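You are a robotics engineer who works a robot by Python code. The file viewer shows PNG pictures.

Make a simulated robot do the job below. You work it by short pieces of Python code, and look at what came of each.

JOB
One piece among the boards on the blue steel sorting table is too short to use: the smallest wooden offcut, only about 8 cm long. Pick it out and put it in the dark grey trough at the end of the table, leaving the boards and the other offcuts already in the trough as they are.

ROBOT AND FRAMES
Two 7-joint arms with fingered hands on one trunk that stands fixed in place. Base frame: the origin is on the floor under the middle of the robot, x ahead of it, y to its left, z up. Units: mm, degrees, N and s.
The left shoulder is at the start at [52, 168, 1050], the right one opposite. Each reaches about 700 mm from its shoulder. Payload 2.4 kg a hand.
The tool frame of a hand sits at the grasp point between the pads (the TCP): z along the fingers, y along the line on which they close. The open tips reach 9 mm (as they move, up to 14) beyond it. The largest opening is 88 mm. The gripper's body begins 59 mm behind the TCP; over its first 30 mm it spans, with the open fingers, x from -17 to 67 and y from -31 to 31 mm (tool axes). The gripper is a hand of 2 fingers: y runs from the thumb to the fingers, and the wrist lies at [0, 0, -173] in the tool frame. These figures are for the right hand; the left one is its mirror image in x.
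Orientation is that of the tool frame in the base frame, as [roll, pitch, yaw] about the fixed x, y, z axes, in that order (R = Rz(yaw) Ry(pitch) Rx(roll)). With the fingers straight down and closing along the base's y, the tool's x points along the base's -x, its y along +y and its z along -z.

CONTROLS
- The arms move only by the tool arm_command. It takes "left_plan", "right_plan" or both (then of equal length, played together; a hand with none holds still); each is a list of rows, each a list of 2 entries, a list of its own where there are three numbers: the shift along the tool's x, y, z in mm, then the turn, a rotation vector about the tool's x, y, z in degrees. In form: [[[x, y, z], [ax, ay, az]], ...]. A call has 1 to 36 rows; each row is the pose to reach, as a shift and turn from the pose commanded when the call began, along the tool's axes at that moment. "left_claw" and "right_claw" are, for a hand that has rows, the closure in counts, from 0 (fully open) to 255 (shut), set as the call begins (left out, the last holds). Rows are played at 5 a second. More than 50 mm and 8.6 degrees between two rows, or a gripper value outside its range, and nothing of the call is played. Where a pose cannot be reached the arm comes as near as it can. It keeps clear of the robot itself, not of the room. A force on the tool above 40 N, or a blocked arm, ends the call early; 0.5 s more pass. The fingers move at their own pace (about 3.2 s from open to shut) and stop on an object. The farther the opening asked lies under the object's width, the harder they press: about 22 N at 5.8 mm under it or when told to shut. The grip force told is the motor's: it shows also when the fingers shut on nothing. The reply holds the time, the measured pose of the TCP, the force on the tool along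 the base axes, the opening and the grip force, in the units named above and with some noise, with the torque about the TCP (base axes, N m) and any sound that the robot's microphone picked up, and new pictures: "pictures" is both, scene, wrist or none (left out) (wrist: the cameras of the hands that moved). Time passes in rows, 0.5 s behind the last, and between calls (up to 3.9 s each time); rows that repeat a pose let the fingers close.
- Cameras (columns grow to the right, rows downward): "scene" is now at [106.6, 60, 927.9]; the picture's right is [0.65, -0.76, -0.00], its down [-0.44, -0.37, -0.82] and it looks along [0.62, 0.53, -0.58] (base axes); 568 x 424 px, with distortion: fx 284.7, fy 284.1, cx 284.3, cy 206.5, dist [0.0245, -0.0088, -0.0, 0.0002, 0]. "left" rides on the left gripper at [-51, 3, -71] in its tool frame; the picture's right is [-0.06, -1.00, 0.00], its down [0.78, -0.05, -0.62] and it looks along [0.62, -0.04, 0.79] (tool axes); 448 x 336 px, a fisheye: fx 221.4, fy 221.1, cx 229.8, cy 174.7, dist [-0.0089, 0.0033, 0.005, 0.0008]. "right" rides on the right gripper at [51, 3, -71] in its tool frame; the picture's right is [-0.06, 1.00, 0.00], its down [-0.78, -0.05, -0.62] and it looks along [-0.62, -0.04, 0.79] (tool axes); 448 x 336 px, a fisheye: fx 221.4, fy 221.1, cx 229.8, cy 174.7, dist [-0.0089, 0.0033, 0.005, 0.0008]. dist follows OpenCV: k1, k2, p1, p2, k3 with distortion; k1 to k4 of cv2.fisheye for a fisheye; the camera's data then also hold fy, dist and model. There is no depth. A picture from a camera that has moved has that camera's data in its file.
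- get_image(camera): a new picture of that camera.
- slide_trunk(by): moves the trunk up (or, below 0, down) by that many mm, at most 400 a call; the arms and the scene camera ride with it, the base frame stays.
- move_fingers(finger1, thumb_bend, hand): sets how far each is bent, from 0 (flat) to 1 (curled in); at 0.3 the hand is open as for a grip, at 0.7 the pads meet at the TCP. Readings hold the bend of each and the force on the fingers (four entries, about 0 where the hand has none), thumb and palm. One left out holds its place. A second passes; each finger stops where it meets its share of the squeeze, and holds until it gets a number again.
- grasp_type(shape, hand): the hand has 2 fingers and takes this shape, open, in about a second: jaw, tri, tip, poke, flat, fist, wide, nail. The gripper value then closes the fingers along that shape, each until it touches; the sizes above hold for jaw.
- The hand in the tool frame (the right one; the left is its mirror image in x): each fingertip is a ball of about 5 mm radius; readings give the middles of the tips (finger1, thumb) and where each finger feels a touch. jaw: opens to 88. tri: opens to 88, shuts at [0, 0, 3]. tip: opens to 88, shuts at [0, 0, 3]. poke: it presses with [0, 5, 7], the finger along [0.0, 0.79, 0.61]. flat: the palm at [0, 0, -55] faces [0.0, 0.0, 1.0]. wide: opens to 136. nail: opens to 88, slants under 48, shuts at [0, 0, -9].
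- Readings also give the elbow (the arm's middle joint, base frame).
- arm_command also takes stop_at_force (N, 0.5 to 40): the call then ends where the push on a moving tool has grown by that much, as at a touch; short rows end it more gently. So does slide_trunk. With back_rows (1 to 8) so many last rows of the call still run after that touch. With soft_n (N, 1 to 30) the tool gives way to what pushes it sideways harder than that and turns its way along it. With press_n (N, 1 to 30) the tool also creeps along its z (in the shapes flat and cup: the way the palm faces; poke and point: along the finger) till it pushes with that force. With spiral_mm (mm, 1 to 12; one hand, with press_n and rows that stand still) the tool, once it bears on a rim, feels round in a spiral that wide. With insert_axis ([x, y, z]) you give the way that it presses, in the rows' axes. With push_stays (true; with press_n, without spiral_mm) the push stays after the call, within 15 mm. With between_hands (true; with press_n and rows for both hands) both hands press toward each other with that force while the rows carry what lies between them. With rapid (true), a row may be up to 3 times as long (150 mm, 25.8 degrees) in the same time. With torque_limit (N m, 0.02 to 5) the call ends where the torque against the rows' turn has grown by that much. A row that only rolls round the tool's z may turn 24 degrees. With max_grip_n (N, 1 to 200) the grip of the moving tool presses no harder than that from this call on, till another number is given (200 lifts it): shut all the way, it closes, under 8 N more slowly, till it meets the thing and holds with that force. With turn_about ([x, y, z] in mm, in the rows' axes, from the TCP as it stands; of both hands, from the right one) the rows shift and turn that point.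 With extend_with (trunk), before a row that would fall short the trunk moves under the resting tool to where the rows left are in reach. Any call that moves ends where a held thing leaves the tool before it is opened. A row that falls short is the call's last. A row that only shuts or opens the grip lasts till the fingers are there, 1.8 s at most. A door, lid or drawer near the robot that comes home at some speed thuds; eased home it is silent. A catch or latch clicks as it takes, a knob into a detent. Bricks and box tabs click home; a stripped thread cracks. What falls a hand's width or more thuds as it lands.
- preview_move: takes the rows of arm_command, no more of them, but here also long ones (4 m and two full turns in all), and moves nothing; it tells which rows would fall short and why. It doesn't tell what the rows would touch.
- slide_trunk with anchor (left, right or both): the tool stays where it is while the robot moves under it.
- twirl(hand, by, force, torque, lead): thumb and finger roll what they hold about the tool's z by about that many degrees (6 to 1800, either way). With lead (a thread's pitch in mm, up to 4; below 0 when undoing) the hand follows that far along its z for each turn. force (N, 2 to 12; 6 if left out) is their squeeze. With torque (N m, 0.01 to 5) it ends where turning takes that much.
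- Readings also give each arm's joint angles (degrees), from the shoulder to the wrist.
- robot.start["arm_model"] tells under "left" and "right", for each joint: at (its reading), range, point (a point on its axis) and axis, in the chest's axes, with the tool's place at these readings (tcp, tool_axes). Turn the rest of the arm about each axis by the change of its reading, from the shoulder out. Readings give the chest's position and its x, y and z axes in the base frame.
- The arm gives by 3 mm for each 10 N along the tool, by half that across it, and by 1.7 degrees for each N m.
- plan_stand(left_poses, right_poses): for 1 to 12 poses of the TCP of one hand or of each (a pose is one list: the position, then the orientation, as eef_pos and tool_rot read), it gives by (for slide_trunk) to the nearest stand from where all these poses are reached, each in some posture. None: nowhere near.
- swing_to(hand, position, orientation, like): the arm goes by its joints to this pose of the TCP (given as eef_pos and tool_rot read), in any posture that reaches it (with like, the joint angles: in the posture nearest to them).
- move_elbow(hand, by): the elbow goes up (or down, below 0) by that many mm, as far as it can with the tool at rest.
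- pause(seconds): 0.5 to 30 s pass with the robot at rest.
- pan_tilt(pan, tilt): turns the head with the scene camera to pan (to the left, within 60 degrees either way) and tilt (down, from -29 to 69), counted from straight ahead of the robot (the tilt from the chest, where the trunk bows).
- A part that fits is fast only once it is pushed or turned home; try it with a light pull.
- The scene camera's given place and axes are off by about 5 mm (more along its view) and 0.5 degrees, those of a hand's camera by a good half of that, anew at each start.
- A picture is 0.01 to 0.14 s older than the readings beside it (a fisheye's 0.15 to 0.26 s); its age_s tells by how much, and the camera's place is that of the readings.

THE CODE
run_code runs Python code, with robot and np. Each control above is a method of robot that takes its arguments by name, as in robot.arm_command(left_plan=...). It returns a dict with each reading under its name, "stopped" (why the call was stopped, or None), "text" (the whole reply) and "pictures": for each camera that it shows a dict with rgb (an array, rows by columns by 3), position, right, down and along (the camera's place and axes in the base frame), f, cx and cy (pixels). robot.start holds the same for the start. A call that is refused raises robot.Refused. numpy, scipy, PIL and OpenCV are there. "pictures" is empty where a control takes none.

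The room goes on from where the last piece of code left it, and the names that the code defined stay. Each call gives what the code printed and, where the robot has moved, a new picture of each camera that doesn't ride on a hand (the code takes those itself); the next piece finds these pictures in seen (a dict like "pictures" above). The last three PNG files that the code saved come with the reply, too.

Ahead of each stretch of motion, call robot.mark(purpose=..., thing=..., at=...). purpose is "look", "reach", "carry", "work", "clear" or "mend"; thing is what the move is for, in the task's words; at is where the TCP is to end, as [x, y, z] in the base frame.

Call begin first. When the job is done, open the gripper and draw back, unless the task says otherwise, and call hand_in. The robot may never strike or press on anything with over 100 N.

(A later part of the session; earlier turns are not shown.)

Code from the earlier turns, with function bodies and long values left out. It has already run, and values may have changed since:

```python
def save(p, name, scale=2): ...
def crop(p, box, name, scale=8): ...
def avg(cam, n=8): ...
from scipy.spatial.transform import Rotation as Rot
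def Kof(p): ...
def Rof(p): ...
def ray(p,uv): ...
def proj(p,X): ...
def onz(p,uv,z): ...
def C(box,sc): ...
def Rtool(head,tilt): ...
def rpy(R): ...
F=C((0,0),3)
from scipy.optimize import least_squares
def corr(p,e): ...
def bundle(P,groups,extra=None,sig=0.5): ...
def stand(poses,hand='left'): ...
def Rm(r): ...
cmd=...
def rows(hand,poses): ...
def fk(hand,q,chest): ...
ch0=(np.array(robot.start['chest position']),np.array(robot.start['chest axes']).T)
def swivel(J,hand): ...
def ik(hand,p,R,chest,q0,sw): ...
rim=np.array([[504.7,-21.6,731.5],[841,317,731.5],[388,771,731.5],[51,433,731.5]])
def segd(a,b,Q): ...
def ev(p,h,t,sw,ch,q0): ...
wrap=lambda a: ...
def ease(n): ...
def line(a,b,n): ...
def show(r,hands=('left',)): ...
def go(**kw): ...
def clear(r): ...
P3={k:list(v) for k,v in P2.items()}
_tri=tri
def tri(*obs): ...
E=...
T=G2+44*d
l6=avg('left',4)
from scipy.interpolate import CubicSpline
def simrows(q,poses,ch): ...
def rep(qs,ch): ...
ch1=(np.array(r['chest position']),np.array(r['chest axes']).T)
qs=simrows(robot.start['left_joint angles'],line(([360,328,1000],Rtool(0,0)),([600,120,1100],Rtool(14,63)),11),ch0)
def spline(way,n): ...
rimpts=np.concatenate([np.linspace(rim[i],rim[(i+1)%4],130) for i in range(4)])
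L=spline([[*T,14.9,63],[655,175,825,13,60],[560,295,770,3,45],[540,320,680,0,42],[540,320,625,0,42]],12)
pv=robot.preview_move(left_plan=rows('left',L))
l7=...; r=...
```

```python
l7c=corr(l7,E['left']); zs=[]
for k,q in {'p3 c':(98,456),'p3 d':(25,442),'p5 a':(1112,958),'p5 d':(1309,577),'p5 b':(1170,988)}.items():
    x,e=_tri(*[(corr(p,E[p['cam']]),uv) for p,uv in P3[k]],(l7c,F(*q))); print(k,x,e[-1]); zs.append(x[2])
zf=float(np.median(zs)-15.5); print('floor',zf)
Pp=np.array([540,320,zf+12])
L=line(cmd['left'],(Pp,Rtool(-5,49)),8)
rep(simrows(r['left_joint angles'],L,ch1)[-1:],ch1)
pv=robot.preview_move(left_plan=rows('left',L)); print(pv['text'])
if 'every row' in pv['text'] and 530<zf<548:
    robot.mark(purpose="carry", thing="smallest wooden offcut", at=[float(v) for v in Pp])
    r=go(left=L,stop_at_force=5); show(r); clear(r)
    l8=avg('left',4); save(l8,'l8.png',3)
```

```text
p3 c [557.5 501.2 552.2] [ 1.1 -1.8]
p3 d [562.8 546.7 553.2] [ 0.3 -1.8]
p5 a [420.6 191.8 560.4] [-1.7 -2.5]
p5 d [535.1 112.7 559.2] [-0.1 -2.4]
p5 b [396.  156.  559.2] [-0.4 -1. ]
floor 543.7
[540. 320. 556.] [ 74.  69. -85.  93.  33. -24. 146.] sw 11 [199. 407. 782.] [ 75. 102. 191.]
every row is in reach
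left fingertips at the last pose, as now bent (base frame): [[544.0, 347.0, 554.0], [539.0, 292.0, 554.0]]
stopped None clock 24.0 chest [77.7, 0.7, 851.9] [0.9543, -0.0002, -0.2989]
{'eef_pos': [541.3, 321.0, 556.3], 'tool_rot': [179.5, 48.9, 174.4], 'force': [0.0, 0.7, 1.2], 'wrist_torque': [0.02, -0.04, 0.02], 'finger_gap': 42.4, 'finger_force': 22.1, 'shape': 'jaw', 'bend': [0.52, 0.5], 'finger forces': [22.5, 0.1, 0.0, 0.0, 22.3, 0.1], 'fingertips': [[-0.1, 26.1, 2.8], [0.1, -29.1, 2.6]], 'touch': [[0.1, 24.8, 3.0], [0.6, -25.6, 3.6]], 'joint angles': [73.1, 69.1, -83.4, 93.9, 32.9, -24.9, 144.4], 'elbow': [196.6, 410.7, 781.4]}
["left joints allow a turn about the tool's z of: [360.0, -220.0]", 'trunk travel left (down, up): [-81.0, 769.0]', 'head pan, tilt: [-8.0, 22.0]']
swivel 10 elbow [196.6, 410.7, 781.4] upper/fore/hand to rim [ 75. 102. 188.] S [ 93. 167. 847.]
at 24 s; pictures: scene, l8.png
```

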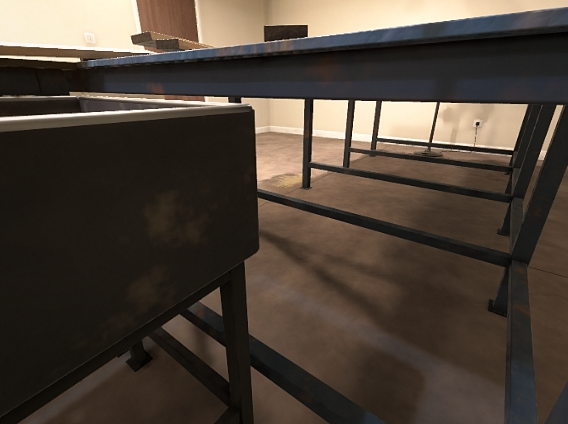

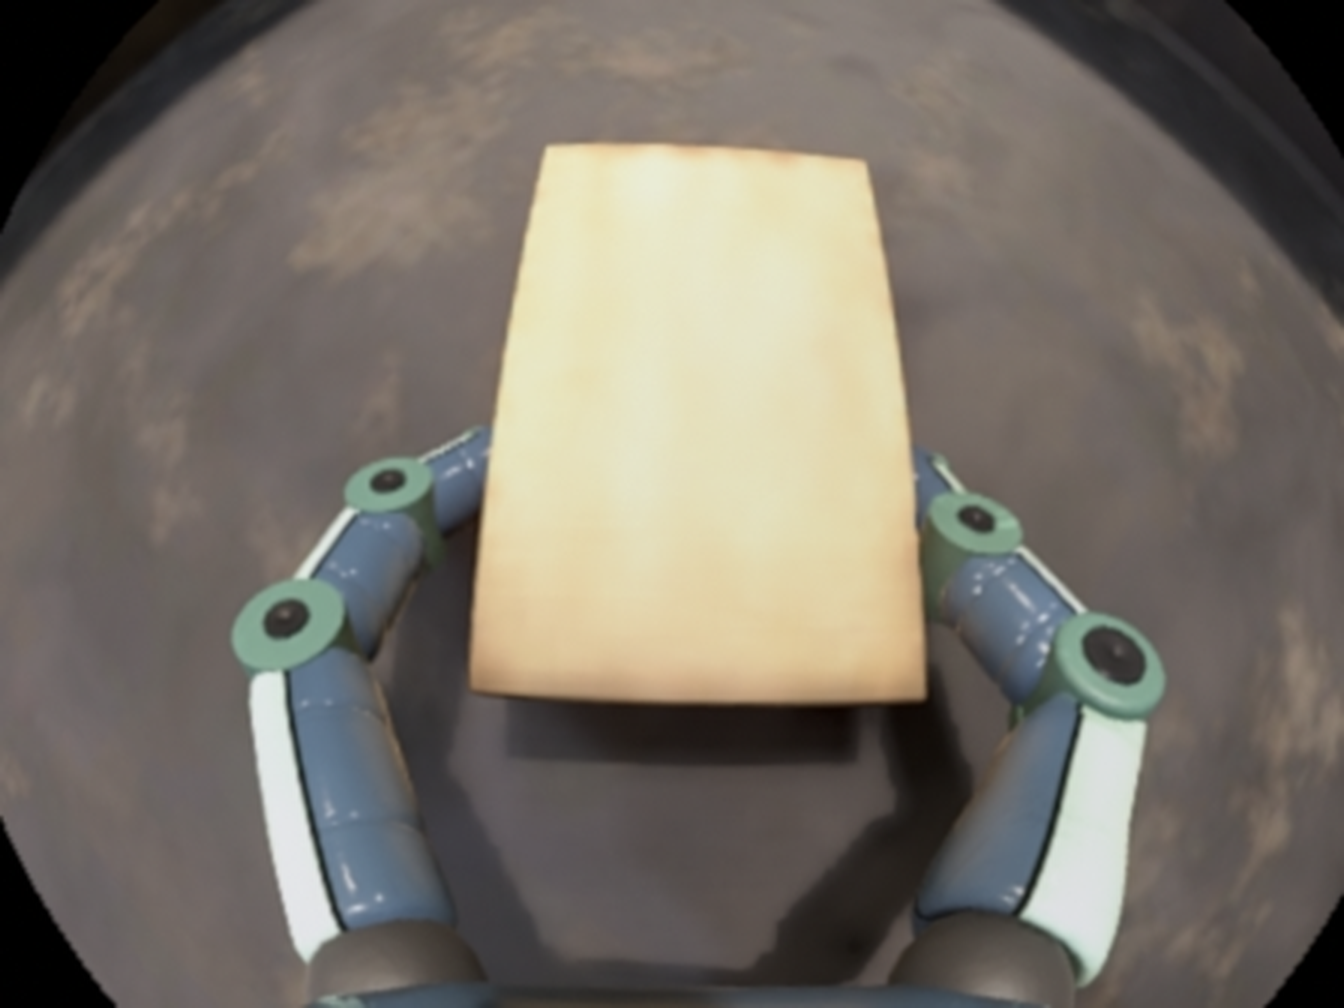

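```python
def pnp(p,qs):
    pc=corr(p,E['left']); O=np.array([[0,25,0],[0,-25,0],[80,-25,0],[80,25,0.]])
    def res(x): return (proj(pc,Rot.from_rotvec(x[3:]).apply(O)+x[:3])-np.array([F(*q) for q in qs])).ravel()
    s=least_squares(res,np.r_[p['position']+p['along']*80,0,0,0.01]); return (Rot.from_rotvec(s.x[3:]).apply(O)+s.x[:3]).round(1),Rot.from_rotvec(s.x[3:]).as_euler('xyz',degrees=True).round(1),round(s.cost,2)
print(pnp(l6,[(460,676),(940,683),(857,190),(552,177)]))
print(pnp(l8,[(471,690),(927,699),(866,160),(546,145)]))
```

```text
(array([[673.1, 149.9, 814. ],
       [686.3, 101.7, 814.9],
       [763.4, 122.9, 816.2],
       [750.2, 171.1, 815.2]]), array([-1.1, -0.9, 15.3]), np.float64(0.38))
(array([[519. , 346.2, 563.2],
       [515.3, 296.3, 563.6],
       [594.8, 290.3, 557. ],
       [598.5, 340.2, 556.6]]), array([-0.5,  4.8, -4.3]), np.float64(0.14))
at 24 s; pictures: none, as the robot has not moved
```

```python
p0,R0=cmd['left']; pd=p0+np.array([0,0,-3.5])
robot.mark(purpose="clear", thing="smallest wooden offcut", at=[540,290,880])
r=go(left=[(pd,R0)]*3,left_claw=0); show(r)
if r['left_finger_gap']>56 and r['left_finger_force']<2:
    L=line(cmd['left'],([540,290,880],Rtool(0,55)),10)
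    rep(simrows(r['left_joint angles'],L,ch1)[::3],ch1)
    pv=robot.preview_move(left_plan=rows('left',L)); print(pv['text'])
    if 'every row' in pv['text']:
        r=go(left=L); show(r); clear(r)
l9=avg('left',4); save(l9,'l9.png',3)
r9=avg('right',4); save(r9,'r9.png',3)
```

```text
stopped None clock 25.0 chest [77.8, 0.7, 851.9] [0.9543, -0.0003, -0.299]
{'eef_pos': [540.5, 321.1, 552.3], 'tool_rot': [179.8, 48.7, 174.5], 'force': [-0.2, 0.0, -0.4], 'mean force': [0.05, 0.23, -0.07], 'wrist_torque': [-0.02, -0.02, 0.06], 'finger_gap': 81.9, 'finger_force': 0.0, 'shape': 'jaw', 'bend': [0.31, 0.33], 'finger forces': [0.0, 0.1, 0.0, 0.1, 0.0, 0.0], 'fingertips': [[-0.1, 49.5, 3.9], [-0.4, -47.4, 3.5]], 'joint angles': [72.7, 68.9, -83.3, 93.4, 32.6, -24.5, 144.5], 'elbow': [193.9, 411.3, 777.3]}
["left joints allow a turn about the tool's z of: [360.0, -220.0]", 'trunk travel left (down, up): [-81.0, 769.0]', 'head pan, tilt: [-8.0, 22.0]']
[540. 318. 573.] [ 75.  70. -83.  96.  35. -26. 144.] sw 10 [194. 411. 788.] [ 79. 105. 184.]
[540. 309. 675.] [ 86.  76. -79. 108.  47. -40. 137.] sw 2 [180. 422. 821.] [102. 125. 177.]
[540. 298. 795.] [101.  76. -71. 111.  61. -58. 131.] sw -9 [187. 421. 846.] [119. 148. 211.]
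[540. 290. 880.] [111.  70. -66. 107.  67. -71. 127.] sw -17 [209. 411. 867.] [132. 170. 248.]
every row is in reach
left fingertips at the last pose, as now bent (base frame): [[542.0, 339.0, 878.0], [542.0, 242.0, 878.0]]
stopped None clock 27.5 chest [76.8, 1.6, 852.0] [0.9544, -0.0002, -0.2984]
{'eef_pos': [539.7, 290.2, 879.8], 'tool_rot': [-179.9, 55.2, 179.9], 'force': [1.2, -0.8, 0.1], 'wrist_torque': [-0.02, 0.04, 0.0], 'finger_gap': 87.9, 'finger_force': 0.0, 'shape': 'jaw', 'bend': [0.29, 0.26], 'finger forces': [0.1, 0.0, 0.1, 0.0, 0.0, 0.1], 'fingertips': [[0.1, 49.0, 4.6], [-0.1, -50.4, 3.1]], 'joint angles': [112.4, 70.2, -67.4, 107.8, 66.9, -71.3, 127.9], 'elbow': [207.3, 412.3, 866.0]}
["left joints allow a turn about the tool's z of: [300.0, -40.0]", 'trunk travel left (down, up): [-81.0, 769.0]', 'head pan, tilt: [-8.0, 22.0]']
swivel -17 elbow [207.3, 412.3, 866.0] upper/fore/hand to rim [133. 171. 250.] S [ 92. 168. 847.]
at 27 s; pictures: scene, l9.png, r9.png
```

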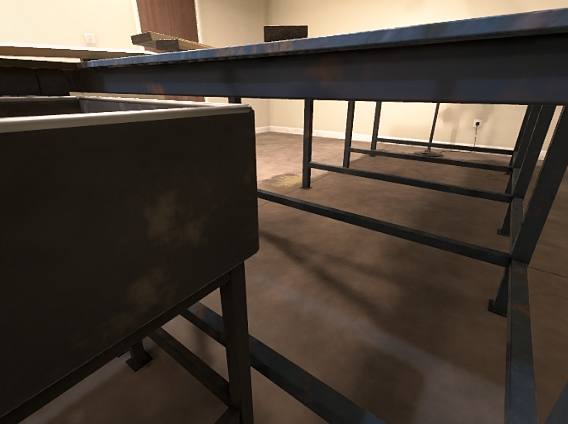

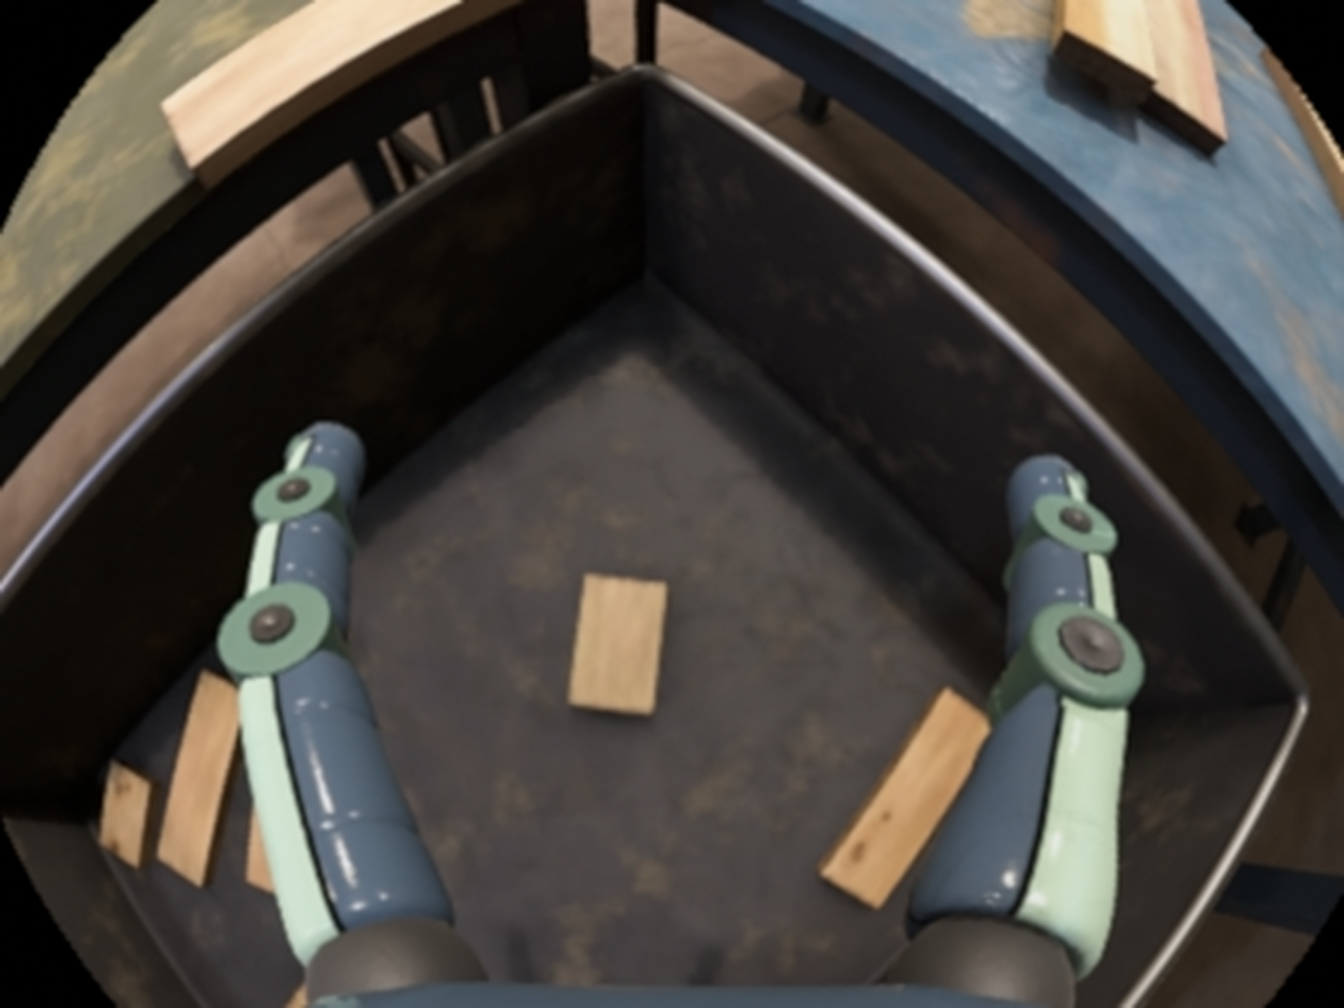

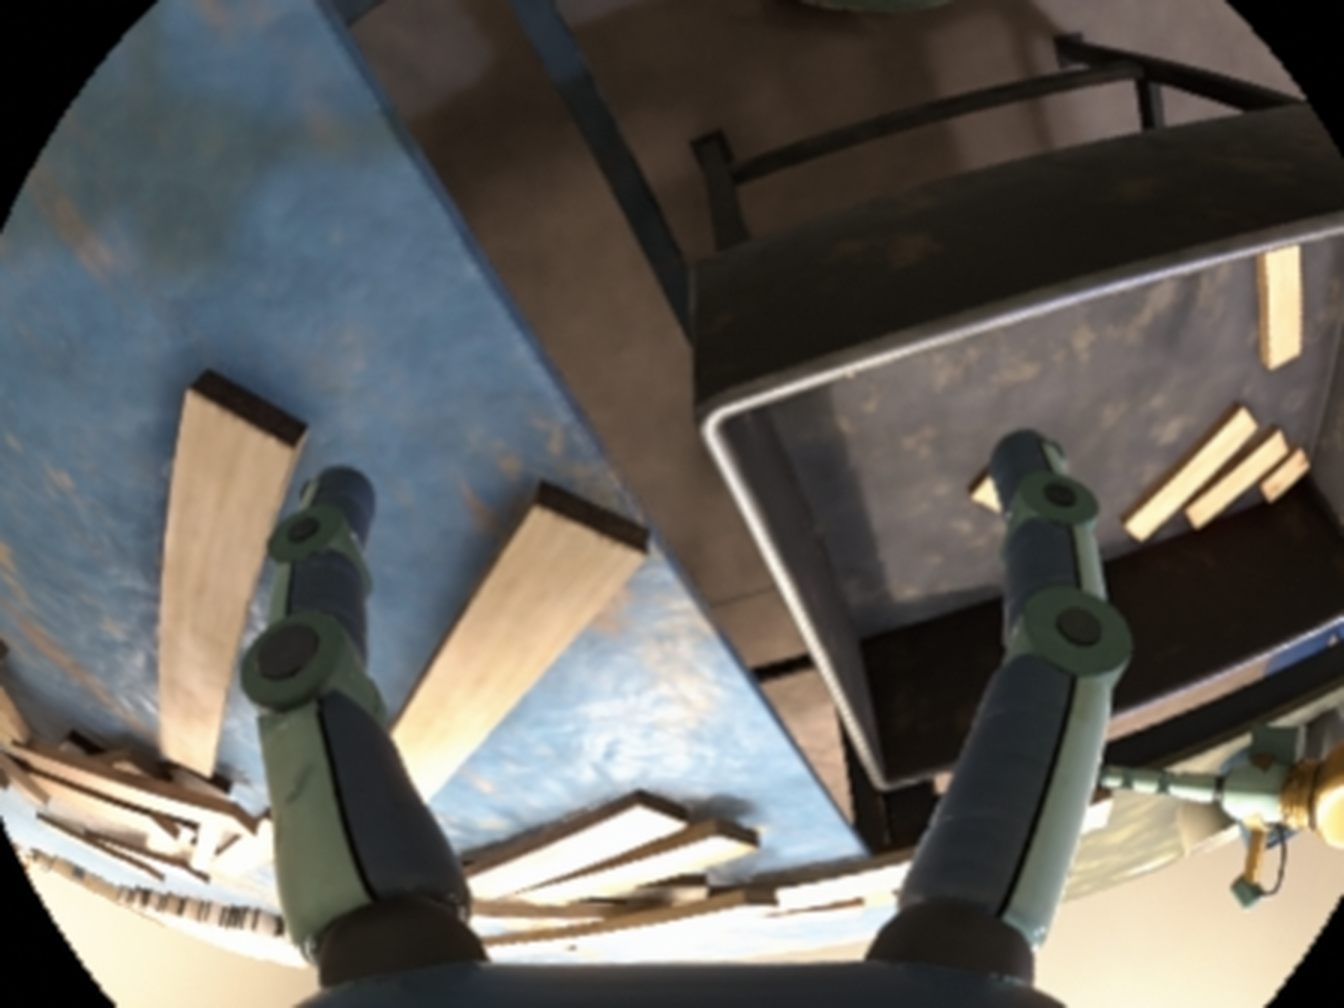

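Request:
hand_in()

```text
Handed in.
```

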